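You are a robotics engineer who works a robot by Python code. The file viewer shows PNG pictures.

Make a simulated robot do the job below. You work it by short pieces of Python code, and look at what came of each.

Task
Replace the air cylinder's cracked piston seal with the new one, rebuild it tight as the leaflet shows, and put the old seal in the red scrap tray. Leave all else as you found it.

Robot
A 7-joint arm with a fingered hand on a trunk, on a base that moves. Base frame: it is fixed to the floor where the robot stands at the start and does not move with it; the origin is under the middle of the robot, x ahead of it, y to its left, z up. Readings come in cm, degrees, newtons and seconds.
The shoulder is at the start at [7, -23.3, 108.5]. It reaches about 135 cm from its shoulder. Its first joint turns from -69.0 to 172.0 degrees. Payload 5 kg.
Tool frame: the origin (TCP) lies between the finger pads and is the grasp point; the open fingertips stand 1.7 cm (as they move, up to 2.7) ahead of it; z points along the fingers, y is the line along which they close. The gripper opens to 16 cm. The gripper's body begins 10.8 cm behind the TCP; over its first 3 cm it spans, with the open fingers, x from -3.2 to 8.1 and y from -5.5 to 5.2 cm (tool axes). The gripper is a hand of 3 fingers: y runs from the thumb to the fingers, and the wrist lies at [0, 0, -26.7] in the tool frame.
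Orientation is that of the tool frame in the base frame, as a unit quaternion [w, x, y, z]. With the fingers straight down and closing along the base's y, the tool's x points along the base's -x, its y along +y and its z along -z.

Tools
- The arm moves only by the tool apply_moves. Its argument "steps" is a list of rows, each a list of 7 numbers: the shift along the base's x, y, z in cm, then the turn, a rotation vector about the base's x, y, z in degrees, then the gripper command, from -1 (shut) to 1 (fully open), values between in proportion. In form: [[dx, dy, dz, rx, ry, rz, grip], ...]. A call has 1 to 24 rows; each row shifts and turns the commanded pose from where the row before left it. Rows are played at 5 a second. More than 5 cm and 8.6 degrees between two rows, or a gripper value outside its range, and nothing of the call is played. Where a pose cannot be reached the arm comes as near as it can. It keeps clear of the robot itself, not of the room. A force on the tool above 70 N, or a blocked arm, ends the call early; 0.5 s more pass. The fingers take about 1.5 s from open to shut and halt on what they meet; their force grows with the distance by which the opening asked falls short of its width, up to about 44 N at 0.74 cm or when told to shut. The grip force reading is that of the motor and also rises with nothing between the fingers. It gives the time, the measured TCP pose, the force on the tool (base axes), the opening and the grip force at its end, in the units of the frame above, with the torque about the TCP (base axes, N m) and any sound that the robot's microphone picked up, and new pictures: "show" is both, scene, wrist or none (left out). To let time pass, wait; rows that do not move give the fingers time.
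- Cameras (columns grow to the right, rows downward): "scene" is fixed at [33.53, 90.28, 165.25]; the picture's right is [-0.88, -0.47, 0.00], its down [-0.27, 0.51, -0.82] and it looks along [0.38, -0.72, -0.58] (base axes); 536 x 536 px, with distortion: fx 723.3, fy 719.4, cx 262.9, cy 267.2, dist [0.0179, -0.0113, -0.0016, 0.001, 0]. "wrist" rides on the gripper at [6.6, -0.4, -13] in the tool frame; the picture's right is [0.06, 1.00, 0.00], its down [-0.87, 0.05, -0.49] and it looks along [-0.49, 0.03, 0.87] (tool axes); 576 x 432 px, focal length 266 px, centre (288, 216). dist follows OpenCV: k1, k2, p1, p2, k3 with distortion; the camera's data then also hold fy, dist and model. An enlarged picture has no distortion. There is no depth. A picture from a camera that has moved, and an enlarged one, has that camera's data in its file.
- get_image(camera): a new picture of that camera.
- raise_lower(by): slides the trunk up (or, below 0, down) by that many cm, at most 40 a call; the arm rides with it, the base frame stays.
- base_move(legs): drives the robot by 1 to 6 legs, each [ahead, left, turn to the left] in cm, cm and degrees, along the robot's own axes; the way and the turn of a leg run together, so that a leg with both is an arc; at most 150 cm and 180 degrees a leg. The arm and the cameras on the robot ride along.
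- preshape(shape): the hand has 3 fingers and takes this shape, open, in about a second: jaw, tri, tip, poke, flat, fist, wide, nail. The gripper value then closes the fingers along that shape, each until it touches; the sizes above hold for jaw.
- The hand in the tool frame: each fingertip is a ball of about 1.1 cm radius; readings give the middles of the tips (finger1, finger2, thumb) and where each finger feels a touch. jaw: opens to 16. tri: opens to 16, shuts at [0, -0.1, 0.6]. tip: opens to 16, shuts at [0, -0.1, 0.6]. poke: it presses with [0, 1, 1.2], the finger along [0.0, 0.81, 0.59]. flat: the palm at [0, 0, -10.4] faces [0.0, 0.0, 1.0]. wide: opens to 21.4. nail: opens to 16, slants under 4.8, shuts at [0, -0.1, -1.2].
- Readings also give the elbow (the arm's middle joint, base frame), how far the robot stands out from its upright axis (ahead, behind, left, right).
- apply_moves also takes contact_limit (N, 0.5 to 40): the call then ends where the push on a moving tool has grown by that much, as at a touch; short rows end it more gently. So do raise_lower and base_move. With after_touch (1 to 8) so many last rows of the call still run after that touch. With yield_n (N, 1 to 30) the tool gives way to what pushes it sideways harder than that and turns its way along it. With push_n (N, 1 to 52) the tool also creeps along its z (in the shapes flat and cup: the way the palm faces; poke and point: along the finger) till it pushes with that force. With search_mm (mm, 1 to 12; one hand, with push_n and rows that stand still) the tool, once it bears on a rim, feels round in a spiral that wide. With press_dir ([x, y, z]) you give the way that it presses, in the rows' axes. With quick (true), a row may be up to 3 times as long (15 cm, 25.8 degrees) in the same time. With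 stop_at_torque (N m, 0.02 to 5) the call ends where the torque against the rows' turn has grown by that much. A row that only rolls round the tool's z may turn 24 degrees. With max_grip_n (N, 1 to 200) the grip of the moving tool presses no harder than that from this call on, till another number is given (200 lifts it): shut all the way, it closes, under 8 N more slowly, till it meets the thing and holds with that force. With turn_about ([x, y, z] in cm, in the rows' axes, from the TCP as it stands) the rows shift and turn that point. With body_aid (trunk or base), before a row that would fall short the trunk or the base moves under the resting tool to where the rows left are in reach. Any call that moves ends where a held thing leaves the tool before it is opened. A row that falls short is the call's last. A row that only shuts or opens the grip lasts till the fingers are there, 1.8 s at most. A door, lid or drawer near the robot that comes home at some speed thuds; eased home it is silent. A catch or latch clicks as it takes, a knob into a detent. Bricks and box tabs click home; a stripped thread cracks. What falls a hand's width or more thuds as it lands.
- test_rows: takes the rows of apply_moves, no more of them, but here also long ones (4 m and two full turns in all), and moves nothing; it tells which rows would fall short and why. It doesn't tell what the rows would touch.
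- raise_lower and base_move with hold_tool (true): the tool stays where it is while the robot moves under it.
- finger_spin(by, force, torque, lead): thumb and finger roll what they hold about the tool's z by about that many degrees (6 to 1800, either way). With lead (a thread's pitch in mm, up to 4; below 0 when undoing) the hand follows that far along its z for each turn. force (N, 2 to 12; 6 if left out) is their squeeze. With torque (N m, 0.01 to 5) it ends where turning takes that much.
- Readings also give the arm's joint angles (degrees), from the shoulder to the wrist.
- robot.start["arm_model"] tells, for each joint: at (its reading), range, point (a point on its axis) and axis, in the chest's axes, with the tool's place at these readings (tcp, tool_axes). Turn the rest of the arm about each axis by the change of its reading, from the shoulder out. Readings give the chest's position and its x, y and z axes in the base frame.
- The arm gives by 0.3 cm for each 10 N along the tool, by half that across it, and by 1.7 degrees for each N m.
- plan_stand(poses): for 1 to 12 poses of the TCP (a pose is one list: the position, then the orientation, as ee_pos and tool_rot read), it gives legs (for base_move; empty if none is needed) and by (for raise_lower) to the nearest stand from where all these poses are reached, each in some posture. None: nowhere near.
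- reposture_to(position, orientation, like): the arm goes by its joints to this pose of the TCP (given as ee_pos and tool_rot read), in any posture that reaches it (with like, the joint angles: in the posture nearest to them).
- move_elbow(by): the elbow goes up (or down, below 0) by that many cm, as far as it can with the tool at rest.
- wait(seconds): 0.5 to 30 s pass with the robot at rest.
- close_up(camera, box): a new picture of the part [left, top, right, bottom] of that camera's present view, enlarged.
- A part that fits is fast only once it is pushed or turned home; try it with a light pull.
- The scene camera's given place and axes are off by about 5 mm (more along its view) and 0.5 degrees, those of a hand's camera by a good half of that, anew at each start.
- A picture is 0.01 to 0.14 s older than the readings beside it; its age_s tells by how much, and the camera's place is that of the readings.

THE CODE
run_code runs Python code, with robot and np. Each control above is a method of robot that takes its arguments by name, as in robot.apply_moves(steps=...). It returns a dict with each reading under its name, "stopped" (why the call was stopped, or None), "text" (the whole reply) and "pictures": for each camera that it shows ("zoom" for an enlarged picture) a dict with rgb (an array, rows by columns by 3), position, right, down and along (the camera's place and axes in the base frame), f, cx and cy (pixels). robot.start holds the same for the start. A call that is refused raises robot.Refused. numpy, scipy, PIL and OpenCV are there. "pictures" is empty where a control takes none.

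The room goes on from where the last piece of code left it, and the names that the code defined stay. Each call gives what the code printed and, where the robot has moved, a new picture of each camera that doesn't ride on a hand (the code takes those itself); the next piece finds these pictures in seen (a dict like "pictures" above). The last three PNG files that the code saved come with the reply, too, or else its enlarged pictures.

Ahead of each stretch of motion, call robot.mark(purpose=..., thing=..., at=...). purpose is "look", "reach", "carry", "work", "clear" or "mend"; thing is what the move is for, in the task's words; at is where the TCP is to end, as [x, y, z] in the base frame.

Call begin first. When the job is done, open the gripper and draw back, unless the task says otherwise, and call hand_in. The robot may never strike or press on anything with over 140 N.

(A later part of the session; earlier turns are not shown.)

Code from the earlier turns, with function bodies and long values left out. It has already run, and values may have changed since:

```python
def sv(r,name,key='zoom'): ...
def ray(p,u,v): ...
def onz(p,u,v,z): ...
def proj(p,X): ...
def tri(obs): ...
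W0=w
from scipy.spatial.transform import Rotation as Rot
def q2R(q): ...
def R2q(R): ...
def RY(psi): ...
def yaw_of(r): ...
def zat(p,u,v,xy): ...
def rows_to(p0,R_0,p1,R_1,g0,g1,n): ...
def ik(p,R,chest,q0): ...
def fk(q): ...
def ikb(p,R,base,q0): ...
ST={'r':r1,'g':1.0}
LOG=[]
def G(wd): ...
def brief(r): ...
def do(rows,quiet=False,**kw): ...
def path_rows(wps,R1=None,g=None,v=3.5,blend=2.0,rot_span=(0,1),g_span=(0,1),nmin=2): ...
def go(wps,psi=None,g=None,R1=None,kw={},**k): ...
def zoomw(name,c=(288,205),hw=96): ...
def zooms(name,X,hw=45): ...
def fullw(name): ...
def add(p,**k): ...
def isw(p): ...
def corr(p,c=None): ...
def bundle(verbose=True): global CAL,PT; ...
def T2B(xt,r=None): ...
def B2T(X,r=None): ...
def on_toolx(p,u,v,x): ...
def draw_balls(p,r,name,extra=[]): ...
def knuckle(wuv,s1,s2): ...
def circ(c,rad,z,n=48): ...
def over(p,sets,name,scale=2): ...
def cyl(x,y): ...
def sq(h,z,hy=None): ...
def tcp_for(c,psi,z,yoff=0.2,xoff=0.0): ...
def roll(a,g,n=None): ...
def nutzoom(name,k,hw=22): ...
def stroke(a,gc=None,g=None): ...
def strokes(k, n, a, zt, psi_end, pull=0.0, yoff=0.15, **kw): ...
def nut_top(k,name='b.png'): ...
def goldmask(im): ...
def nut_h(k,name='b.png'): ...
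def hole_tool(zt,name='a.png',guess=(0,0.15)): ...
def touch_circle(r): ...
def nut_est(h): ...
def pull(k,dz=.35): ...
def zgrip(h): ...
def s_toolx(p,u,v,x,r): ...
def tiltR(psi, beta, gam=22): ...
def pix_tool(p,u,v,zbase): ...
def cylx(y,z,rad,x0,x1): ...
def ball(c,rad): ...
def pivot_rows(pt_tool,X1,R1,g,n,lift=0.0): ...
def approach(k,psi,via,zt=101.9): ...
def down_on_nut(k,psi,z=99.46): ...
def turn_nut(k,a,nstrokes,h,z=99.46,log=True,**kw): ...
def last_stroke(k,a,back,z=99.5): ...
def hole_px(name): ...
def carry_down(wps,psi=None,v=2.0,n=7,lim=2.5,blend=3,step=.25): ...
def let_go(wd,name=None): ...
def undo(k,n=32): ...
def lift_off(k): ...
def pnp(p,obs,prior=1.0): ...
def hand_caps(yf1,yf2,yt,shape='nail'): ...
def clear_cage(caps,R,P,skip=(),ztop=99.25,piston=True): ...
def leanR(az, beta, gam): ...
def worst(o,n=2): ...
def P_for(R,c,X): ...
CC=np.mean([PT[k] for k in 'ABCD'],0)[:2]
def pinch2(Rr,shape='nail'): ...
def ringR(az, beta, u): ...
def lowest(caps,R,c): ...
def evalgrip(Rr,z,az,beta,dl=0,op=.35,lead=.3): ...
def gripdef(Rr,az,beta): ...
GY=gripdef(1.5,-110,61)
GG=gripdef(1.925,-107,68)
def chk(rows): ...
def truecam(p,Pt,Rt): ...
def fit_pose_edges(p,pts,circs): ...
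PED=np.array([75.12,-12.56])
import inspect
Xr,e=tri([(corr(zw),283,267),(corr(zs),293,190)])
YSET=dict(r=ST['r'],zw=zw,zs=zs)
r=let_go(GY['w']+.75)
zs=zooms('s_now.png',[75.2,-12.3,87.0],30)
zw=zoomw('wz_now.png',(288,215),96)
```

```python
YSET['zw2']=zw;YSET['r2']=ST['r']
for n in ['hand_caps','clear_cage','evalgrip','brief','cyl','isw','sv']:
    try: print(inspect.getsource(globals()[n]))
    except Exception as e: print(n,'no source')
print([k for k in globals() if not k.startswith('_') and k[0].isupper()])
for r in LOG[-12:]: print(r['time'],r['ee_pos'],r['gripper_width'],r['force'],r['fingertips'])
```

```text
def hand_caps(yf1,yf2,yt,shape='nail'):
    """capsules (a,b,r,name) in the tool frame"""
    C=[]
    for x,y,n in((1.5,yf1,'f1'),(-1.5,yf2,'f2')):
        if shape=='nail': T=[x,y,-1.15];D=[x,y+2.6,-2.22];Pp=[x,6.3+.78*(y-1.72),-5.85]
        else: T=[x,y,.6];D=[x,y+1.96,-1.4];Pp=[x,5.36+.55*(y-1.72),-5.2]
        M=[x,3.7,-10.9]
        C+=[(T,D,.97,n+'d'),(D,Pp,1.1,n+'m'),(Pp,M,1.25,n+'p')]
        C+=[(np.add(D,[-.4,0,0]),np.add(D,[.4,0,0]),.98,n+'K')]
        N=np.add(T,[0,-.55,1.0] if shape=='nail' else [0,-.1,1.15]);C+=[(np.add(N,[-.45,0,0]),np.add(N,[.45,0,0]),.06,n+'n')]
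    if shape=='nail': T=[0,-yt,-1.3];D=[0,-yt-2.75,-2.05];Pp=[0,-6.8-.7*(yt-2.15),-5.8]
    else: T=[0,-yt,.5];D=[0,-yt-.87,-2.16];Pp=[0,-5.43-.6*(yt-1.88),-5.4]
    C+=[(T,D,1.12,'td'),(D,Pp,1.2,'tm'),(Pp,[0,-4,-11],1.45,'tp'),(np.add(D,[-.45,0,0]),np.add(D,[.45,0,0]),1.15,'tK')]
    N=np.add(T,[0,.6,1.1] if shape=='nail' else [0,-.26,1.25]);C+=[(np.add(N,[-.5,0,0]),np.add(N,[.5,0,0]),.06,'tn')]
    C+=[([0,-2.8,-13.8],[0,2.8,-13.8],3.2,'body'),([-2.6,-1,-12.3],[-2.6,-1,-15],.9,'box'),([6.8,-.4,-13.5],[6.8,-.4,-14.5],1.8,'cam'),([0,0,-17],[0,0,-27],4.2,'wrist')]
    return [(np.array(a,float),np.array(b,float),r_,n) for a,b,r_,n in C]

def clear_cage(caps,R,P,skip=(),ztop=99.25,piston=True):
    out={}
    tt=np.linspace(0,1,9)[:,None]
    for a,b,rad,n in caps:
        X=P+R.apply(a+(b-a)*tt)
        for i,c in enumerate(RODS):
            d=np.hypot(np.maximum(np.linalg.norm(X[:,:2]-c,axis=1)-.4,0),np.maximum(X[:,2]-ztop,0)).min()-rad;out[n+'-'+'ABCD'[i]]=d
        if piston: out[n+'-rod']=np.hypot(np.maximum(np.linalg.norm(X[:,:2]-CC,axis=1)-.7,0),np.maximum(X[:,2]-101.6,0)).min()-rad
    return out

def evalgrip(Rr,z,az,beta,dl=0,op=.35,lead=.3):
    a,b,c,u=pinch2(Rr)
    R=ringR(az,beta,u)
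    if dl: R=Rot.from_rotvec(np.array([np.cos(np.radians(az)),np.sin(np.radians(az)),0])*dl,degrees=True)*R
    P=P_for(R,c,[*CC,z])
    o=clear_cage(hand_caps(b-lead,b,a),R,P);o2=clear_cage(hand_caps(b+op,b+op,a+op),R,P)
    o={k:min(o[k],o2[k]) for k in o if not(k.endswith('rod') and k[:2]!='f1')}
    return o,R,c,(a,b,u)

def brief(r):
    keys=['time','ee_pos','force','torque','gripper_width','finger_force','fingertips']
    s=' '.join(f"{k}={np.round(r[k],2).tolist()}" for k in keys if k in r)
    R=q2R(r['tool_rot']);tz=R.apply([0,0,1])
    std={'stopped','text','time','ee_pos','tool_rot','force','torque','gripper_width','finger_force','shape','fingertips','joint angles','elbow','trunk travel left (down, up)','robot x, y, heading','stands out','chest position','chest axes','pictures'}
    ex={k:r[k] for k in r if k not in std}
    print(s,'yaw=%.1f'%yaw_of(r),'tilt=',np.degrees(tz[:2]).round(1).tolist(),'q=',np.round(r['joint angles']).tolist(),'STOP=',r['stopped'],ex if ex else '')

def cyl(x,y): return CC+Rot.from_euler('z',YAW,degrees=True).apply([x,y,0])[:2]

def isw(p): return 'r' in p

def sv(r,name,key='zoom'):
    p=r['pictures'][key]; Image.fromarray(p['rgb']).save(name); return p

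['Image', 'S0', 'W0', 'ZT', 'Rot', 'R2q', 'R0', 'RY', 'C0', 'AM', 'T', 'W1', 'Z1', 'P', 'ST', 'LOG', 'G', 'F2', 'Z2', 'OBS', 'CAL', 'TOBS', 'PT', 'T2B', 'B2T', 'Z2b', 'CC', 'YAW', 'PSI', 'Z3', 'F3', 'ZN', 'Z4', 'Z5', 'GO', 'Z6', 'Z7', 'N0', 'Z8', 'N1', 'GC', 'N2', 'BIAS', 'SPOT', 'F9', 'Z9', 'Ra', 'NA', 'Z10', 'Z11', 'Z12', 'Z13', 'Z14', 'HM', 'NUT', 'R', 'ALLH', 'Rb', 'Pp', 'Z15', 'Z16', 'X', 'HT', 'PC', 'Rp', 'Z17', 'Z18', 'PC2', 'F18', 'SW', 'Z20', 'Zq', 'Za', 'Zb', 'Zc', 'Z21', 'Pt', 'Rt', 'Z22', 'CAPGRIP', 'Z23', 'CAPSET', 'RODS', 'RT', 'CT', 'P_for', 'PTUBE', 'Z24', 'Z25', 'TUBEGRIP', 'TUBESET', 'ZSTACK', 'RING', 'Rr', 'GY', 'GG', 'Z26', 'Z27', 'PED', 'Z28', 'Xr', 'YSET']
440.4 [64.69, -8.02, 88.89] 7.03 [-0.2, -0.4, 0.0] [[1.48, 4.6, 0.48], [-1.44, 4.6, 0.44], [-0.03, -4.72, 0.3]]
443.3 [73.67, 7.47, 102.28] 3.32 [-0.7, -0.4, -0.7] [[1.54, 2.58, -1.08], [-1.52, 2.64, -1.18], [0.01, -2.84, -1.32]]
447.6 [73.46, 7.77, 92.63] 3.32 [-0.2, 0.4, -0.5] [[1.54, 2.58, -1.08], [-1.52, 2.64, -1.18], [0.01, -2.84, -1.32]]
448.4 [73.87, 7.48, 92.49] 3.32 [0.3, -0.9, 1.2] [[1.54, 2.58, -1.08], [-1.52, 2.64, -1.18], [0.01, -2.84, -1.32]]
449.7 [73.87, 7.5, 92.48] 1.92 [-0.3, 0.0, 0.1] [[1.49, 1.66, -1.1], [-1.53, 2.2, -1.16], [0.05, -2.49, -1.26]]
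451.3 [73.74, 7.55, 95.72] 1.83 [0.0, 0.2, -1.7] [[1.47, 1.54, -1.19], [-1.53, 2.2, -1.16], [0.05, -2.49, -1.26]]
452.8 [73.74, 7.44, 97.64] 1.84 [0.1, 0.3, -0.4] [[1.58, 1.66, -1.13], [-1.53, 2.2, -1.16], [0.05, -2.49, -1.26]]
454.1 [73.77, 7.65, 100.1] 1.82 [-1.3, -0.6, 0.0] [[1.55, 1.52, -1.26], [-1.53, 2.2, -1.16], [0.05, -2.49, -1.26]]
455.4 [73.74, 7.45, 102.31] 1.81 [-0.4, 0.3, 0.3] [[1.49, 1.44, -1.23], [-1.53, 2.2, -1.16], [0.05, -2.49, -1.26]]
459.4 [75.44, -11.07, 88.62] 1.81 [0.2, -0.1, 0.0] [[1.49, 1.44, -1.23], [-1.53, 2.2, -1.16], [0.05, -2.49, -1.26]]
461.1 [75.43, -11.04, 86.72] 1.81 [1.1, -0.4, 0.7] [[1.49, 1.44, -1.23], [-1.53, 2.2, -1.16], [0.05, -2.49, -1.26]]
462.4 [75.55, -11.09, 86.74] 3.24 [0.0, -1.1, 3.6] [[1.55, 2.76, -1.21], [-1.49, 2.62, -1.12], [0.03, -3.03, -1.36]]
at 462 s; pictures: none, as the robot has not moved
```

```python
def sim_rows(rows,r=None):
    r=r or ST['r'];P=np.array(r['ee_pos'],float);R=q2R(r['tool_rot']);out=[]
    for a in rows:
        for k in range(3):
            P=P+np.array(a[:3])/3;R=Rot.from_rotvec(np.array(a[3:6])/3,degrees=True)*R;out.append((P.copy(),R,a[6]))
    return out
def cyl_clear(caps,R,P,c,rad,ztop):
    tt=np.linspace(0,1,9)[:,None];best=(9,None)
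    for a,b,r_,n in caps:
        X=P+R.apply(a+(b-a)*tt)
        d=np.hypot(np.maximum(np.linalg.norm(X[:,:2]-c,axis=1)-rad,0),np.maximum(X[:,2]-ztop,0)).min()-r_
        if d<best[0]: best=(round(d,2),n)
    return best
def caps_g(g):
    w=(g+1)*8;return hand_caps(w/2+1.02,w/2+1.02,w/2+1.2)
def check_path(rows,obst={},cage=True,r=None):
    worst={}
    for P,R,g in sim_rows(rows,r):
        caps=caps_g(g)
        o=clear_cage(caps,R,P) if cage else {}
        for k,(c,rad,zt) in obst.items():
            d,n=cyl_clear(caps,R,P,np.array(c),rad,zt);o[f'{n}-{k}']=d
        for k,v in o.items():
            if v<worst.get(k,(9,))[0]: worst[k]=(round(float(v),2),P.round(1).tolist())
    for k,v in sorted(worst.items(),key=lambda x:x[1][0])[:8]: print(k,v)
PGG=P_for(GG['R'],GG['c'],[*CC,90.85]);print(PGG,P_for(GY['R'],GY['c'],[*CC,92.55]))
p0=np.array(ST['r']['ee_pos'])
rows=path_rows([p0+[0,0,5],[75,-6,103.5],[PGG[0],PGG[1],104],[PGG[0],PGG[1],101.5]],GG['R'],G(GG['w']+.75),blend=[2.5,5,2],rot_span=(.2,.8),g_span=(.2,.7))
print(len(rows));check_path(rows,dict(tube=((64.5,-9),2.7,92.7),ped=((74.93,-12.35),1.5,87.25)));chk(rows)
o,_,_,_=evalgrip(1.925,90.85,-107,68,op=.375,lead=.55);print(sorted([(round(v,2),k) for k,v in o.items()])[:8])
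```

```text
[73.59311572  7.55901322 91.07560817] [73.64371884  7.56750993 92.59414361]
12
td-ped (-0.08, [75.6, -11.1, 87.2])
tm-tube (1.15, [75.5, -10.5, 92.9])
f2d-rod (1.48, [73.6, 7.6, 101.5])
td-rod (1.5, [73.6, 7.6, 102.0])
tn-B (1.5, [73.6, 7.6, 101.5])
td-B (1.53, [73.6, 7.6, 101.5])
tn-rod (1.69, [73.7, 6.4, 103.6])
f2d-D (1.8, [73.6, 7.6, 101.5])
[(np.float64(0.16), 'f1d-rod'), (np.float64(0.45), 'f1n-C'), (np.float64(0.5), 'tn-B'), (np.float64(0.51), 'f1m-D'), (np.float64(0.52), 'f1d-C'), (np.float64(0.64), 'f2d-D'), (np.float64(0.64), 'td-B'), (np.float64(1.07), 'f1p-D')]
at 462 s; pictures: scene
```

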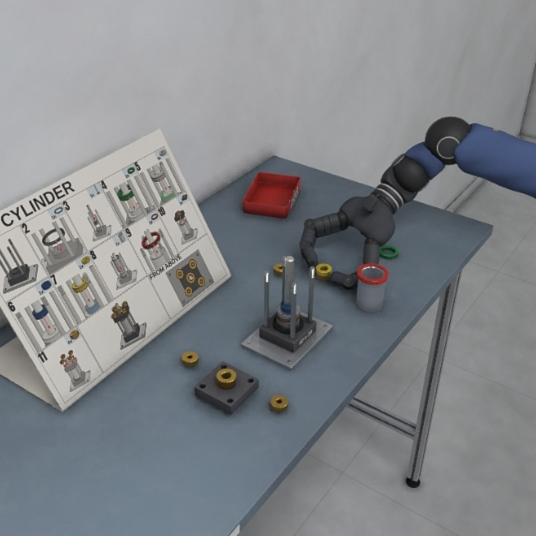

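```python
robot.mark(purpose='reach',thing='grey ring with blue ring',at=[float(x) for x in PGG])
r=do(rows)
Z30=zoomw('wz_now.png',(288,230),144)
zs=zooms('s_now.png',[*CC,96],60)
```

```text
time=465.2 ee_pos=[73.6, 7.69, 101.64] force=[0.8, 0.3, 0.1] torque=[-0.02, 0.04, 0.0] gripper_width=4.0 finger_force=0.1 fingertips=[[1.56, 3.12, -1.08], [-1.56, 3.15, -1.24], [0.0, -3.21, -1.35]] yaw=-102.8 tilt= [17.1, 50.3] q= [-36.0, 79.0, 55.0, 124.0, -45.0, 36.0, 152.0] STOP= None {"joints allow a turn about the tool's z of": [20.0, -320.0]}
at 465 s; pictures: scene, wz_now.png, s_now.png
```

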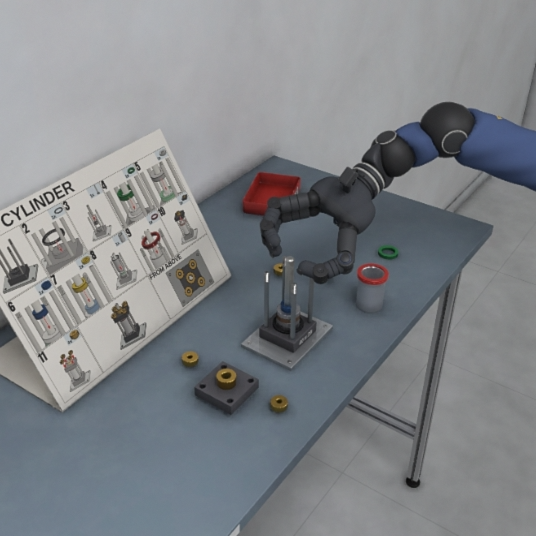

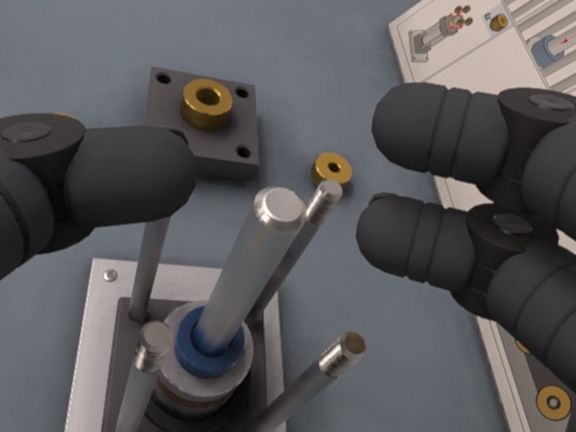

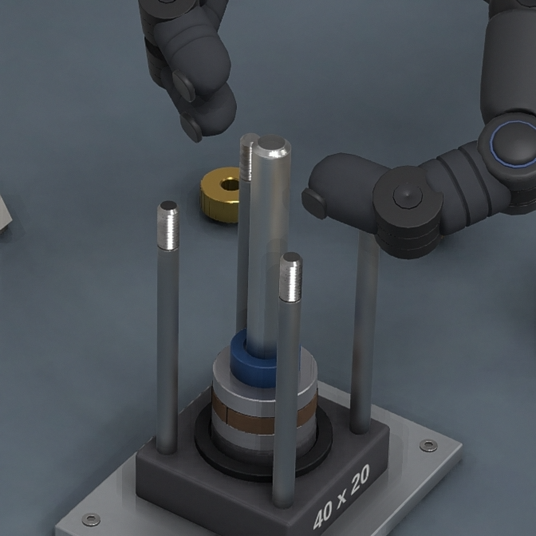

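```python
Pt,Rt,x,err=pnp(Z30,[(PT['rod'],281,205),(PT['A'],156,336),(PT['D'],353,344),(PT['C'],331,189)])
print(Pt,x,err,Pt+Rt.apply(GG['c']))
for k in ['rod','A','D','C']: print(k,proj(truecam(Z30,Pt,Rt),PT[k]))
rows=path_rows([[PGG[0]-x[0],PGG[1]-x[1],92.2]],GG['R'],v=2.2)
check_path(rows)
```

```text
[ 73.72171359   7.73663624 101.64426396] [ 0.12  0.05  0.    0.05  0.02 -0.  ] 1.0 [ 73.46111228   6.33556401 101.41657606]
rod [[281.14623508 205.80554273]]
A [[156.46265084 334.98921171]]
D [[353.10919757 344.72870481]]
C [[330.47337293 188.28053898]]
tn-B (0.41, [73.6, 7.6, 99.5])
f1n-C (0.49, [73.5, 7.6, 96.9])
f1d-C (0.51, [73.5, 7.6, 96.9])
td-B (0.62, [73.6, 7.6, 99.5])
f2d-D (0.65, [73.5, 7.5, 92.2])
f1d-rod (0.82, [73.5, 7.5, 92.2])
f1m-D (1.11, [73.5, 7.5, 92.2])
f2m-D (1.35, [73.5, 7.5, 92.2])
at 465 s; pictures: none, as the robot has not moved
```

```python
rows=path_rows([[PGG[0]-x[0],PGG[1]-x[1],91.5]],GG['R'],v=2.2)
r=do(rows,contact_limit=3)
Z31=zoomw('wz_now.png',(288,205),110)
zs=zooms('s_now.png',[*CC,92],40)
```

```text
time=469.6 ee_pos=[73.37, 7.38, 91.23] force=[-0.2, 1.1, 0.9] torque=[0.01, -0.02, 0.0] gripper_width=4.0 finger_force=0.0 fingertips=[[1.56, 3.12, -1.08], [-1.56, 3.15, -1.24], [0.0, -3.21, -1.35]] yaw=-102.6 tilt= [16.9, 50.4] q= [-42.0, 77.0, 48.0, 124.0, -40.0, 32.0, 142.0] STOP= None {"joints allow a turn about the tool's z of": [30.0, -310.0]}
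at 470 s; pictures: scene, wz_now.png, s_now.png
```

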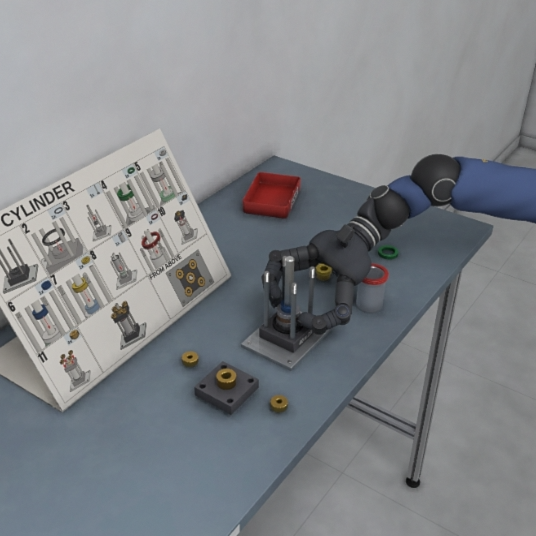

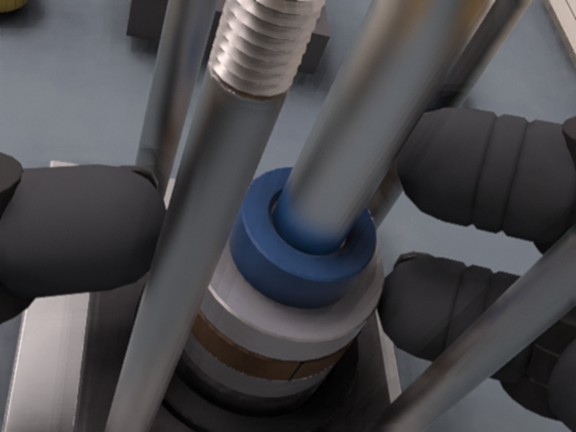

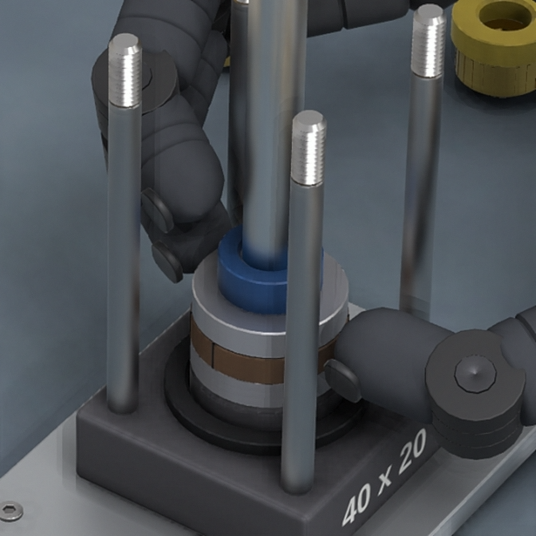

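```python
print(T2B(GG['c']))
Xb,e=tri([(corr(Z31),308.5,223),(corr(zs),270,253)]);print('blue top',Xb,e)
print(onz(corr(Z31),308.5,223,92.2), onz(corr(zs),270,253,92.2))
over(Z31,[circ(CC,1.3,92.2),circ(CC,1.925,91.2),circ(CC,1.925,90.4),circ(CC,1.925,89.6)],'o1.png',1.5)
draw_balls(zs,ST['r'],'o2.png',[circ(CC,1.925,91.2),circ(CC,1.925,90.4)])
```

```text
[73.11538291  5.97803367 91.00104853]
blue top [73.34126117  6.21191219 92.22560865] [0.015, 0.015]
[73.37218986  6.23750038 92.2       ] [73.3379969   6.19067211 92.2       ]
at 470 s; pictures: o1.png, o2.png
```

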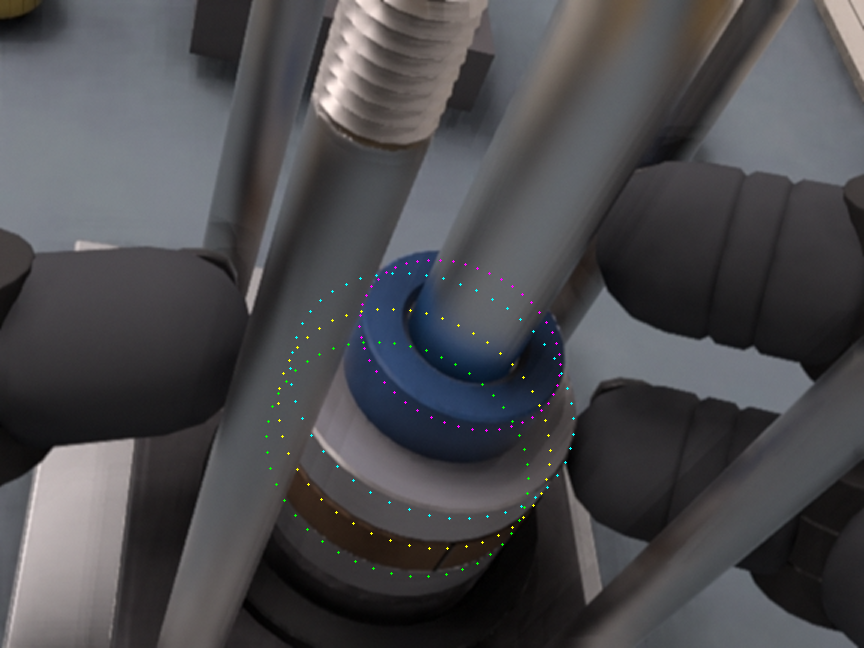

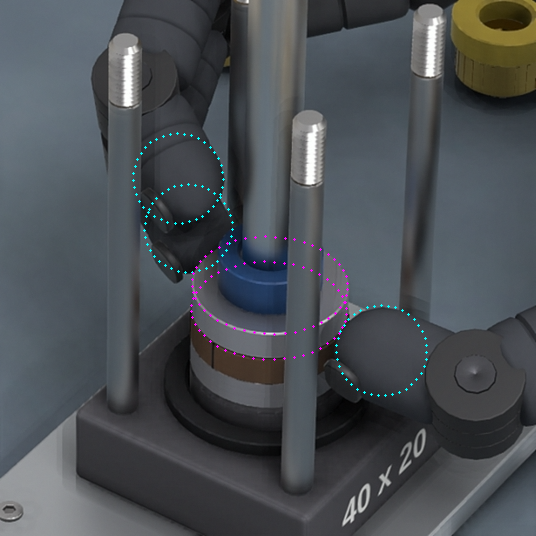

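```python
r=do([[.13,.11,-.04,0,0,0,ST['g']],[.12,.1,-.03,0,0,0,ST['g']]])
print(T2B(GG['c']))
Z31=zoomw('wz_now.png',(288,205),110)
print(onz(corr(Z31),308.5,223,92.2))
over(Z31,[circ(CC,1.3,92.2),circ(CC,1.925,91.2),circ(CC,1.925,90.4)],'o1.png',1.5)
```

```text
time=470.2 ee_pos=[73.59, 7.66, 91.19] force=[-0.6, -0.2, -0.4] torque=[0.04, -0.01, 0.01] gripper_width=4.01 finger_force=0.0 fingertips=[[1.56, 3.12, -1.08], [-1.56, 3.15, -1.24], [0.0, -3.21, -1.35]] yaw=-102.4 tilt= [16.8, 50.4] q= [-42.0, 77.0, 48.0, 124.0, -40.0, 32.0, 142.0] STOP= None {"joints allow a turn about the tool's z of": [30.0, -310.0]}
[73.33764748  6.25711171 90.96421054]
[73.28588993  6.17721593 92.2       ]
at 470 s; pictures: scene, wz_now.png, o1.png
```

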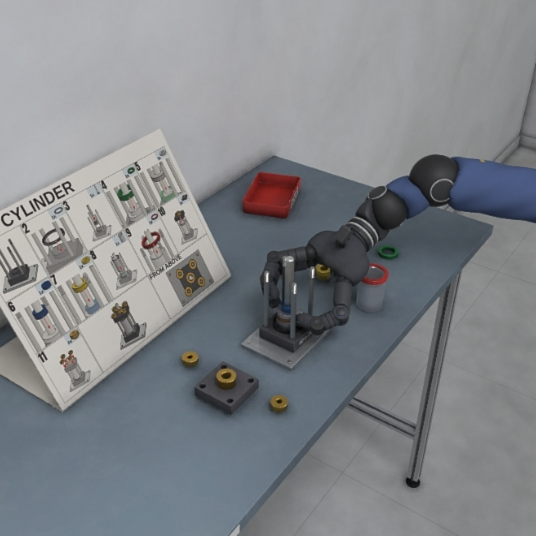

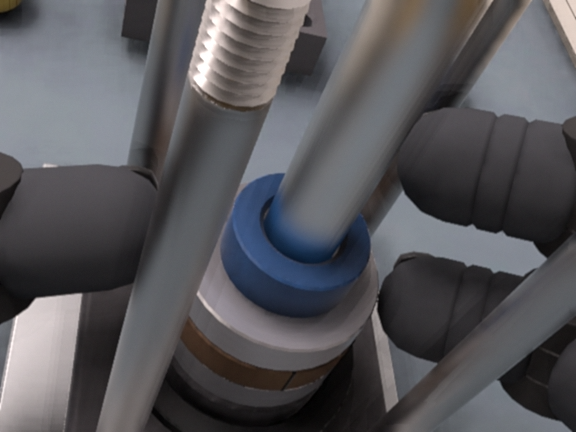

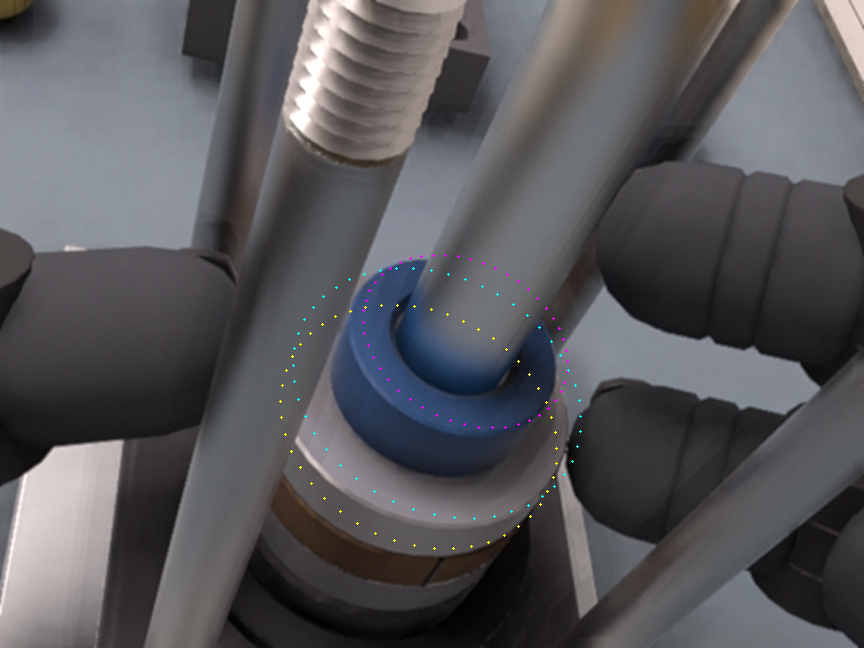

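```python
rr=robot.close_up(camera='wrist',box=[178,122,398,287]);print({k:v for k,v in rr.items() if k!='pictures'})
p=rr['pictures']['zoom'];print({k:v for k,v in p.items() if k!='rgb'})
print({k:v for k,v in Z31.items() if k not in('rgb','r')})
print(T2B([6.6,-.4,-13]))
print({k:v for k,v in W0.items() if k not in('rgb','r')})
```

```text
{'stopped': None, 'text': '2.62 times; it has an f, cx and cy of its own', '2.62 times; it has an f, cx and cy of its own': ''}
{'position': array([ 68.22,  -0.93, 101.83]), 'right': array([ 0.9346, -0.183 ,  0.3052]), 'down': array([ 0.0283, -0.8167, -0.5765]), 'along': array([ 0.3548,  0.5474, -0.758 ]), 'f': 696.3, 'cx': 288.0, 'cy': 246.1, 'age_s': 0.031}
{'position': array([ 68.22,  -0.93, 101.83]), 'right': array([ 0.9346, -0.183 ,  0.3052]), 'down': array([ 0.0283, -0.8167, -0.5765]), 'along': array([ 0.3548,  0.5474, -0.758 ]), 'f': 696.3, 'cx': 288.0, 'cy': 246.1, 'age_s': 0.031}
[ 68.46026236  -0.87005449 101.85039221]
{'position': array([ 55.6 , -50.95, 126.05]), 'right': array([-6.160e-02,  9.981e-01, -3.000e-04]), 'down': array([0.8688, 0.0537, 0.4923]), 'along': array([ 0.4913,  0.0301, -0.8705]), 'f': 265.9, 'cx': 288.0, 'cy': 216.0, 'age_s': 0.034}
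at 470 s; pictures: 508_zoom.png
```

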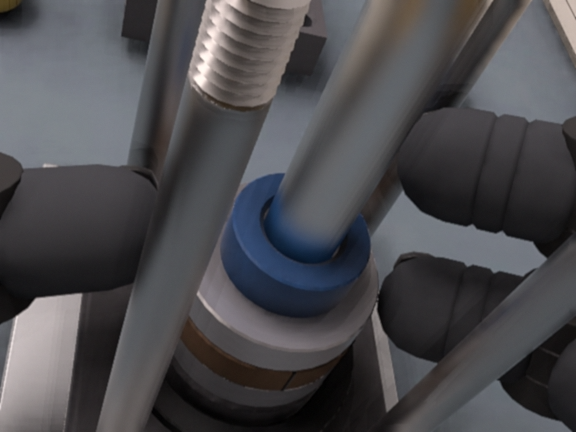

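```python
pics=[]
for k,v in list(globals().items()):
    if isinstance(v,dict) and 'rgb' in v and 'r' in v and isinstance(v['r'],dict): pics.append((k,v))
offs=[];rots=[]
for k,p in pics:
    R=q2R(p['r']['tool_rot']);o=R.inv().apply(p['position']-np.array(p['r']['ee_pos']))
    B=np.stack([p['right'],p['down'],p['along']],1);Rc=R.inv()*Rot.from_matrix(B)
    if np.linalg.norm(o-[6.6,-.4,-13])<.6: offs.append(o);rots.append(Rc.as_quat())
offs=np.array(offs);print(len(offs),offs.mean(0),offs.std(0))
RC=Rot.from_quat(rots).mean();print(RC.as_matrix().T.round(4),np.std([(Rot.from_quat(q)*RC.inv()).as_rotvec(degrees=True) for q in rots],0))
OC=offs.mean(0)
def picr(p):
    B=Rot.from_matrix(np.stack([p['right'],p['down'],p['along']],1));R=B*RC.inv()
    r=dict(p['r']);r['ee_pos']=list(p['position']-R.apply(OC));r['tool_rot']=list(np.roll(R.as_quat(),1));return r
def rel(p,u,v,z,c):
    """offset from the tool point c to the thing seen at (u,v) on height z, base axes"""
    X=onz(corr(p),u,v,z);return X-T2B(c,picr(p))
print(picr(Z31)['ee_pos'],rel(Z31,301,228,92.2,GG['c']))
```

```text
42 [  6.64931018  -0.44779651 -12.88823354] [0.10231495 0.09429242 0.10415561]
[[ 0.0626  0.998   0.    ]
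 [-0.8691  0.0545 -0.4917]
 [-0.4907  0.0307  0.8708]] [0.07493681 0.10391846 0.07794755]
[np.float64(73.3778257535093), np.float64(7.4369174824078925), np.float64(91.15704649187884)] [-0.00840012  0.02463293  1.26580615]
at 470 s; pictures: none, as the robot has not moved
```

```python
robot.mark(purpose='reach',thing='grey ring with blue ring',at=[73.5,7.55,91.17])
r=do([[0,0,0,0,0,0,-1]],max_grip_n=3)
GGRIP=dict(r=r);GGRIP['zw']=zoomw('wz_now.png',(288,205),110)
zs=zooms('s_now.png',[*CC,92],40)
for t in r['touch']:
    if t: print(T2B(t))
```

```text
time=471.1 ee_pos=[73.58, 7.64, 91.22] force=[-0.3, 1.3, 0.0] torque=[0.0, -0.01, -0.02] gripper_width=3.08 finger_force=0.1 fingertips=[[1.51, 2.13, -1.1], [-1.47, 2.85, -1.11], [0.01, -2.96, -1.33]] yaw=-102.7 tilt= [17.1, 50.3] q= [-42.0, 77.0, 48.0, 124.0, -40.0, 32.0, 142.0] STOP= None {'mean force': [0.04, -0.02, 0.03], "joints allow a turn about the tool's z of": [30.0, -310.0]}
Traceback (most recent call last):
  File "code111", line 5, in <module>
    for t in r['touch']:
             ~^^^^^^^^^
KeyError: 'touch'
at 472 s; pictures: scene, wz_now.png, s_now.png
```

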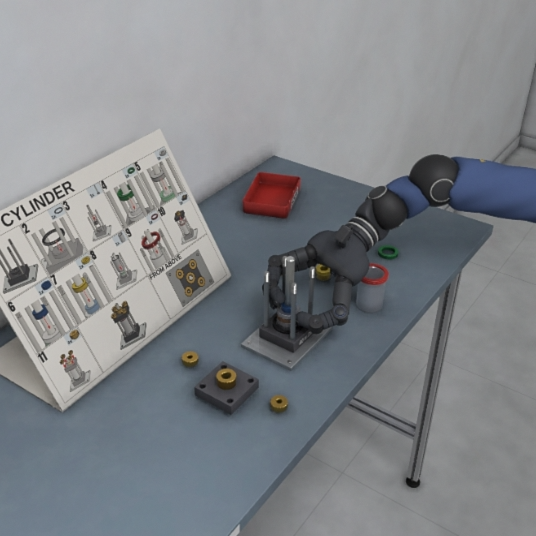

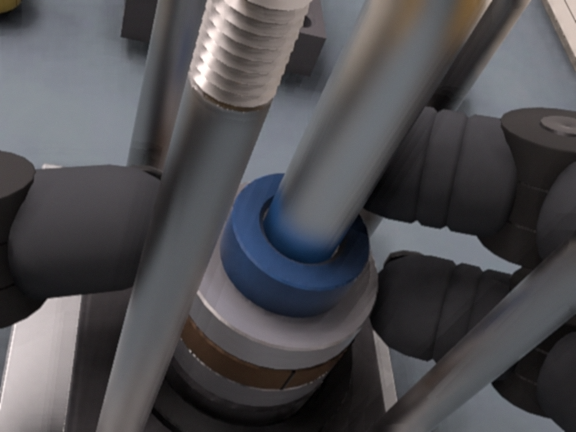

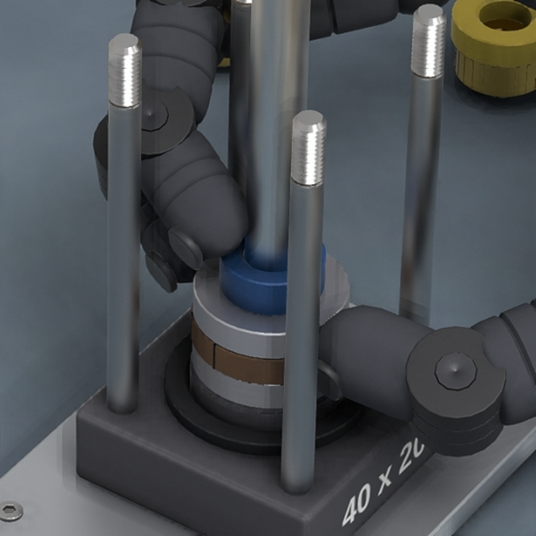

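```python
r=robot.wait(seconds=.5);ST['r']=r;brief(r)
for t in r.get('touch') or []:
    if t: print(T2B(t))
GGRIP=dict(r=r);GGRIP['zw']=zoomw('wz_now.png',(288,205),110)
zs=zooms('s_now.png',[*CC,96],60)
```

```text
time=472.0 ee_pos=[73.57, 7.65, 91.22] force=[1.0, -0.4, -0.5] torque=[0.0, 0.02, -0.04] gripper_width=2.77 finger_force=2.9 fingertips=[[1.52, 1.82, -1.23], [-1.52, 2.79, -1.2], [0.03, -2.81, -1.3]] yaw=-102.7 tilt= [17.1, 50.3] q= [-42.0, 77.0, 48.0, 124.0, -40.0, 32.0, 142.0] STOP= None {'mean force': [0.19, 0.24, 0.22], 'touch': [[1.45, 1.12, -1.81], [-1.3, 1.92, -1.3], [-0.26, -1.77, -1.22]]}
[73.88124149  6.44487432 93.47472855]
[75.17965222  5.54277894 91.0328126 ]
[71.57265451  6.84371509 90.99770367]
at 472 s; pictures: scene, wz_now.png, s_now.png
```

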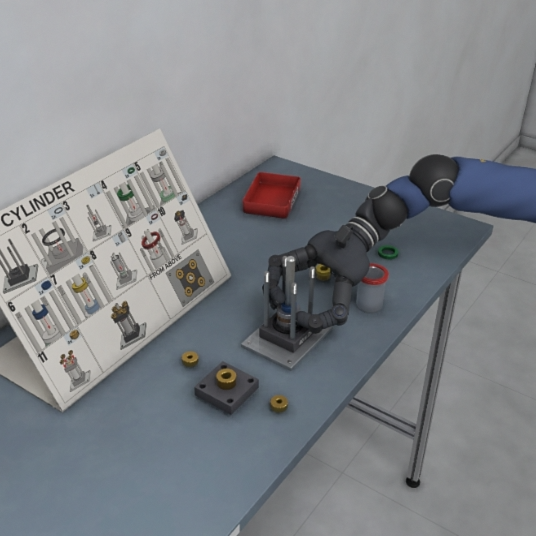

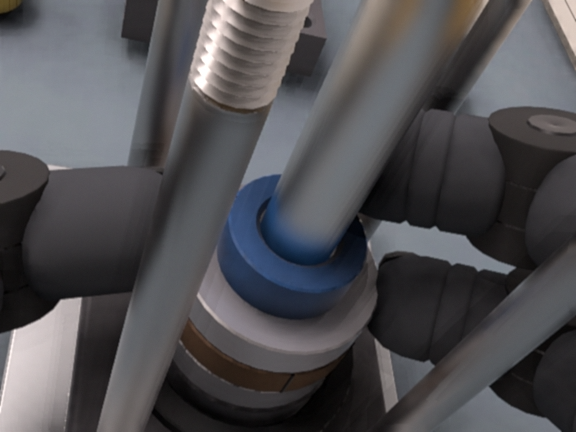

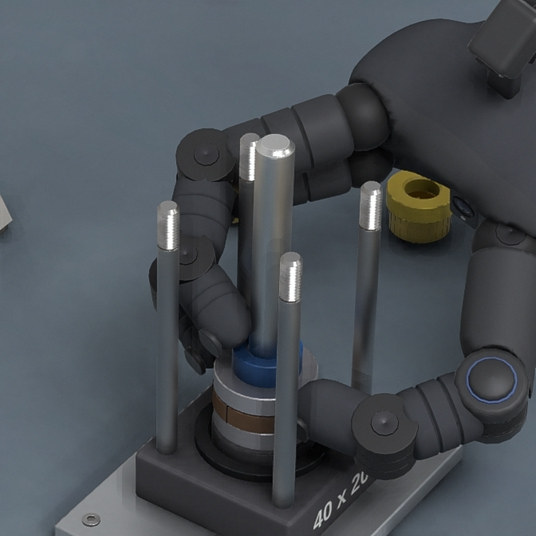

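```python
robot.mark(purpose='carry',thing='grey ring with blue ring',at=[75.2,-10.9,87.9])
r=do([[0,0,z,0,0,0,-1] for z in (.25,.4,.5,.6,.6,.45)],max_grip_n=2.5)
zw=zoomw('wz_now.png',(288,215),110)
zs=zooms('s_now.png',[*CC,96],60)
```

```text
time=473.4 ee_pos=[73.71, 7.77, 92.6] force=[0.4, -0.5, 0.5] torque=[0.01, 0.0, 0.02] gripper_width=2.22 finger_force=2.4 fingertips=[[1.59, 1.57, -1.2], [-1.53, 2.36, -1.13], [0.09, -2.34, -1.35]] yaw=-102.7 tilt= [17.0, 50.3] q= [-40.0, 77.0, 48.0, 124.0, -41.0, 33.0, 144.0] STOP= stopped in row 5: the held thing left the tool; the commanded pose is now the measured one {'touch': [[1.36, 0.88, -1.76], None, None], "joints allow a turn about the tool's z of": [30.0, -310.0], 'stopped in row 5': 'the held thing left the tool; the commanded pose is now the measured one'}
at 474 s; pictures: scene, wz_now.png, s_now.png
```

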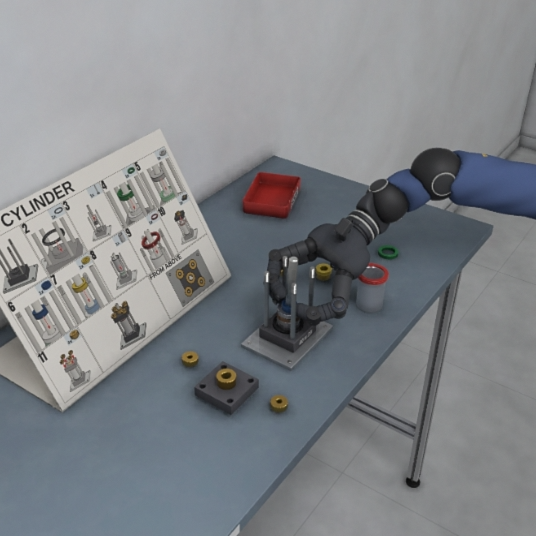

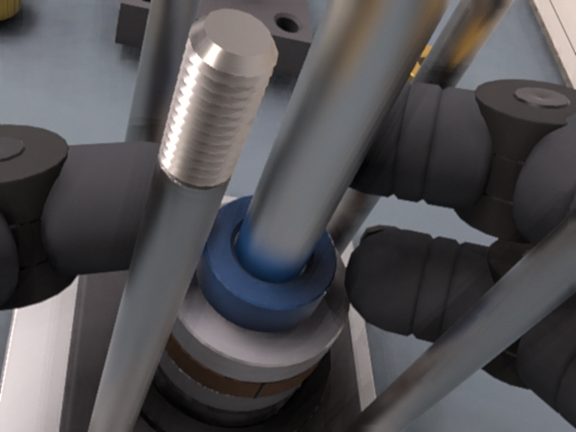

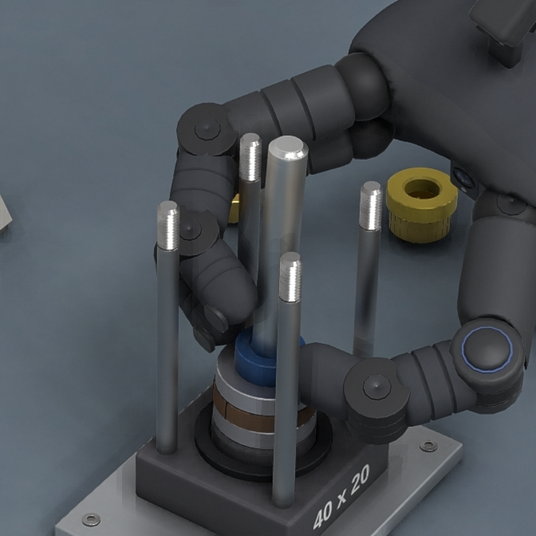

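```python
robot.mark(purpose='mend',thing='grey ring with blue ring',at=[73.6,7.6,91.1])
r=do([[0,0,0,0,0,0,G(GG['w']+.75)]],max_grip_n=4)
zw=zoomw('wz_now.png',(288,215),110)
zs=zooms('s_now.png',[*CC,96],60)
```

```text
time=475.0 ee_pos=[73.69, 7.76, 92.6] force=[0.8, -0.8, 0.1] torque=[0.02, 0.0, -0.02] gripper_width=3.88 finger_force=0.1 fingertips=[[1.48, 3.13, -1.16], [-1.54, 3.07, -1.03], [0.0, -3.39, -1.31]] yaw=-102.7 tilt= [17.0, 50.3] q= [-40.0, 77.0, 48.0, 124.0, -41.0, 33.0, 144.0] STOP= None {'mean force': [0.09, -0.09, 0.08], "joints allow a turn about the tool's z of": [30.0, -310.0]}
at 475 s; pictures: scene, wz_now.png, s_now.png
```

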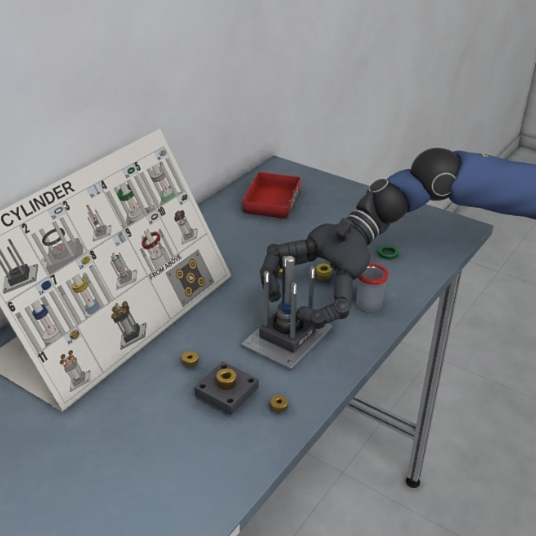

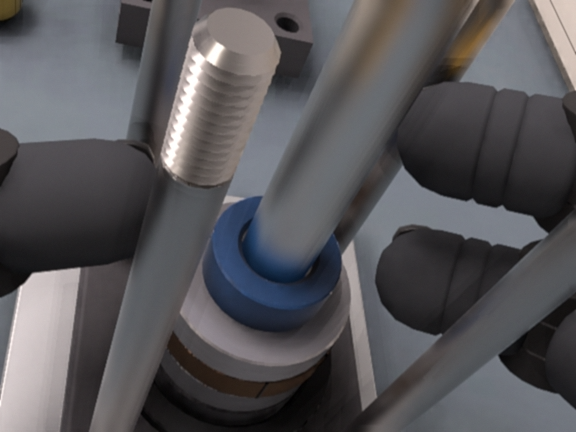

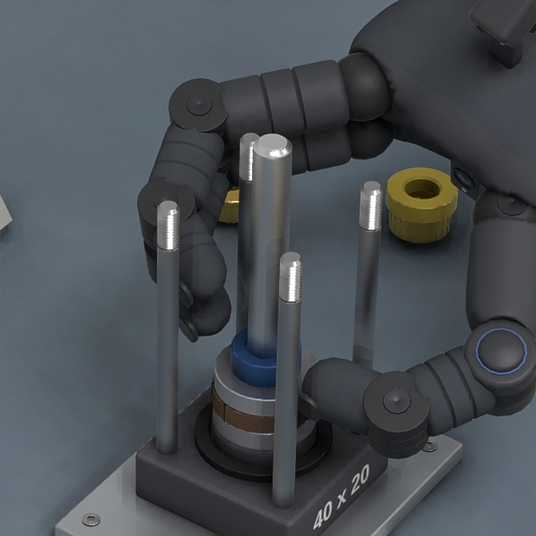

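```python
print(picr(zw)['ee_pos'],rel(zw,275.5,252,92.2,GG['c']))
over(zw,[circ(onz(corr(zw),275.5,252,92.2),1.3,92.2),circ(CC,1.925,91.2)],'o1.png',1.5)
```

```text
[np.float64(73.65652654496361), np.float64(7.619333600424065), np.float64(92.62048586650238)] [-0.06933927 -0.10359721 -0.19378862]
at 475 s; pictures: o1.png
```

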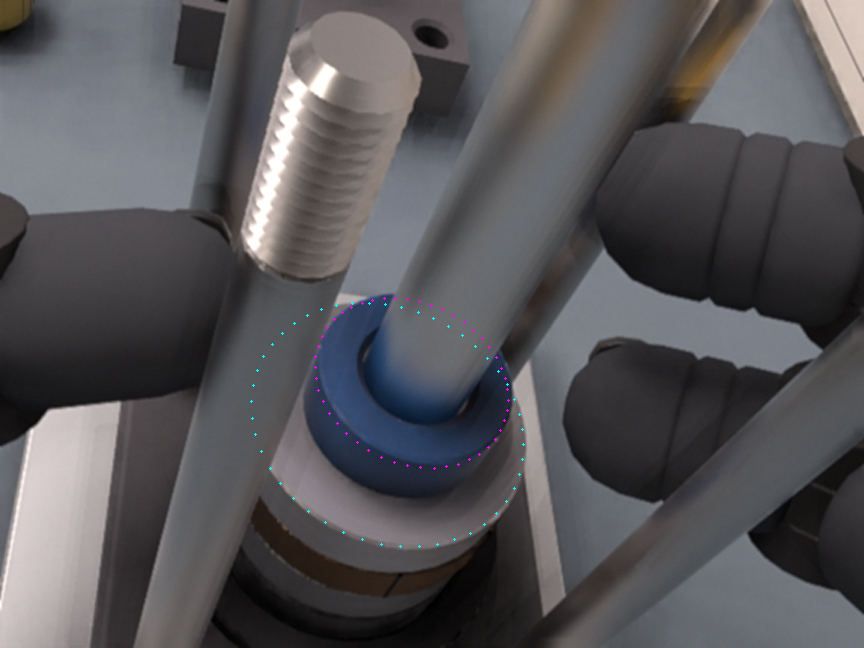

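```python
g=ST['g']
r=do([[-.02,-.03,-.5,0,0,0,g],[-.02,-.03,-.6,0,0,0,g],[0,0,-.4,0,0,0,g]])
zw=zoomw('wz_now.png',(288,205),110)
print(picr(zw)['ee_pos'],rel(zw,301,228,92.2,GG['c']))
over(zw,[circ(onz(corr(zw),301,228,92.2),1.3,92.2),circ(CC,1.925,91.2)],'o1.png',1.5)
```

```text
time=476.0 ee_pos=[73.62, 7.63, 91.08] force=[-0.3, 0.9, 0.2] torque=[0.01, 0.03, -0.01] gripper_width=3.88 finger_force=0.1 fingertips=[[1.48, 3.13, -1.16], [-1.54, 3.07, -1.03], [0.0, -3.39, -1.31]] yaw=-102.7 tilt= [17.0, 50.3] q= [-41.0, 77.0, 47.0, 124.0, -40.0, 32.0, 142.0] STOP= None {"joints allow a turn about the tool's z of": [30.0, -310.0]}
[np.float64(73.63893503393156), np.float64(7.413136225307861), np.float64(91.04579364782039)] [-0.07099414 -0.07242421  1.38268296]
at 476 s; pictures: scene, wz_now.png, o1.png
```

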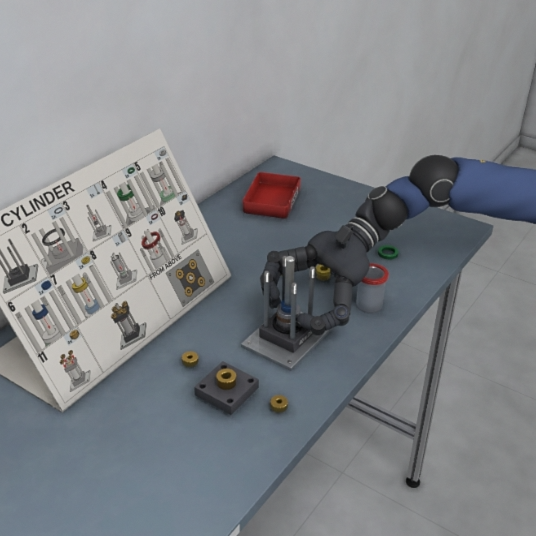

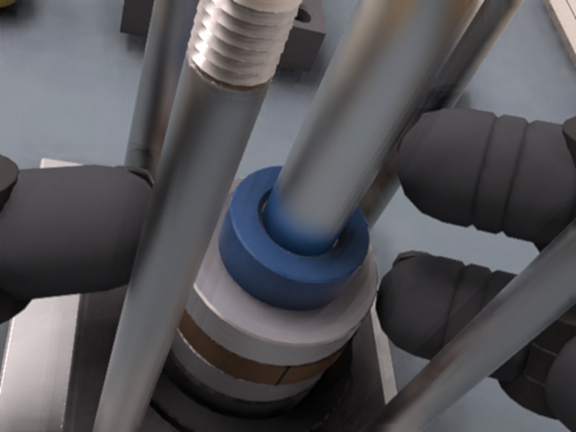

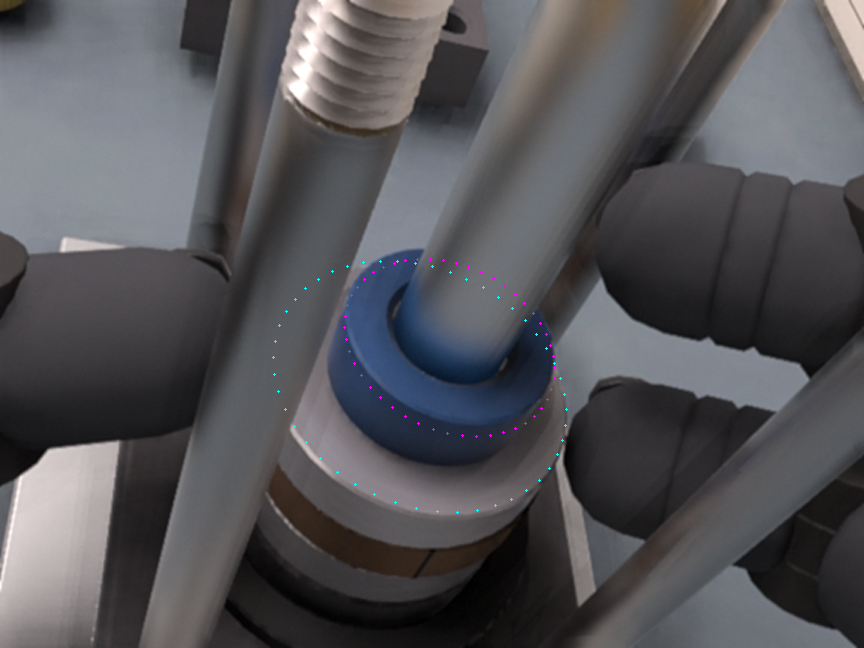

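```python
r=do([[0,0,0,0,0,0,G(2.9)]]*3,max_grip_n=5)
for t in r.get('touch') or []:
    if t: print(T2B(t))
GGRIP=dict(r=r);GGRIP['zw']=zoomw('wz_now.png',(288,205),110)
zs=zooms('s_now.png',[*CC,96],60)
```

```text
time=477.4 ee_pos=[73.61, 7.65, 91.08] force=[-0.5, 0.3, -0.7] torque=[0.05, -0.01, 0.01] gripper_width=3.24 finger_force=4.8 fingertips=[[1.57, 2.53, -1.29], [-1.52, 2.68, -1.16], [-0.03, -2.65, -1.37]] yaw=-102.7 tilt= [17.0, 50.3] q= [-41.0, 77.0, 47.0, 124.0, -40.0, 32.0, 142.0] STOP= None {'mean force': [0.05, 0.22, 0.02], 'touch': [None, [-1.39, 1.86, -1.19], [-0.28, -1.8, -1.32]], "joints allow a turn about the tool's z of": [30.0, -310.0]}
[75.21026046  5.6154728  90.75187575]
[71.55802193  6.75194125 90.87101085]
at 477 s; pictures: scene, wz_now.png, s_now.png
```

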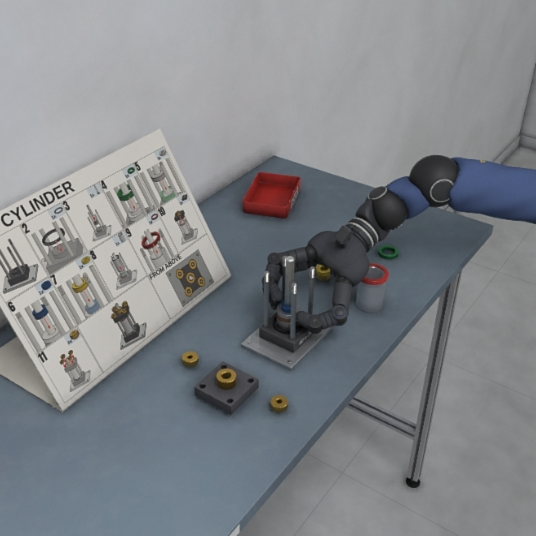

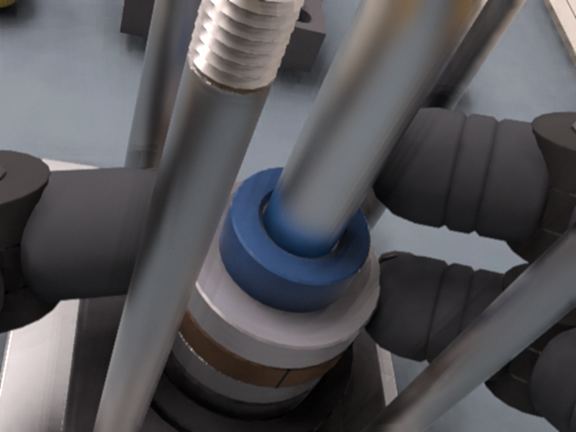

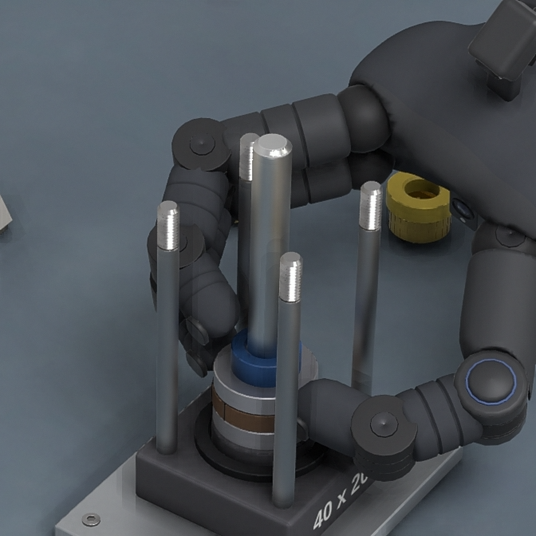

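```python
robot.mark(purpose='carry',thing='grey ring with blue ring',at=[75.2,-10.9,87.9])
gq=G(2.9)
r=do([[-.04,-.04,.25,0,0,0,gq],[-.05,-.05,.4,0,0,0,gq]]+[[0,0,z,0,0,0,gq] for z in (.6,.7,.6,.45)])
zw=zoomw('wz_now.png',(288,205),110)
zs=zooms('s_now.png',[*CC,96],60)
```

```text
time=479.0 ee_pos=[73.65, 7.38, 94.13] force=[0.5, 0.0, -2.5] torque=[0.01, 0.0, -0.02] gripper_width=3.13 finger_force=5.0 fingertips=[[1.48, 2.49, -1.22], [-1.52, 2.68, -1.16], [-0.02, -2.73, -1.28]] yaw=-102.7 tilt= [17.0, 50.3] q= [-39.0, 77.0, 49.0, 124.0, -42.0, 33.0, 145.0] STOP= None {'touch': [None, [-1.29, 1.92, -1.22], [-0.32, -1.8, -1.26]], "joints allow a turn about the tool's z of": [30.0, -310.0]}
at 479 s; pictures: scene, wz_now.png, s_now.png
```

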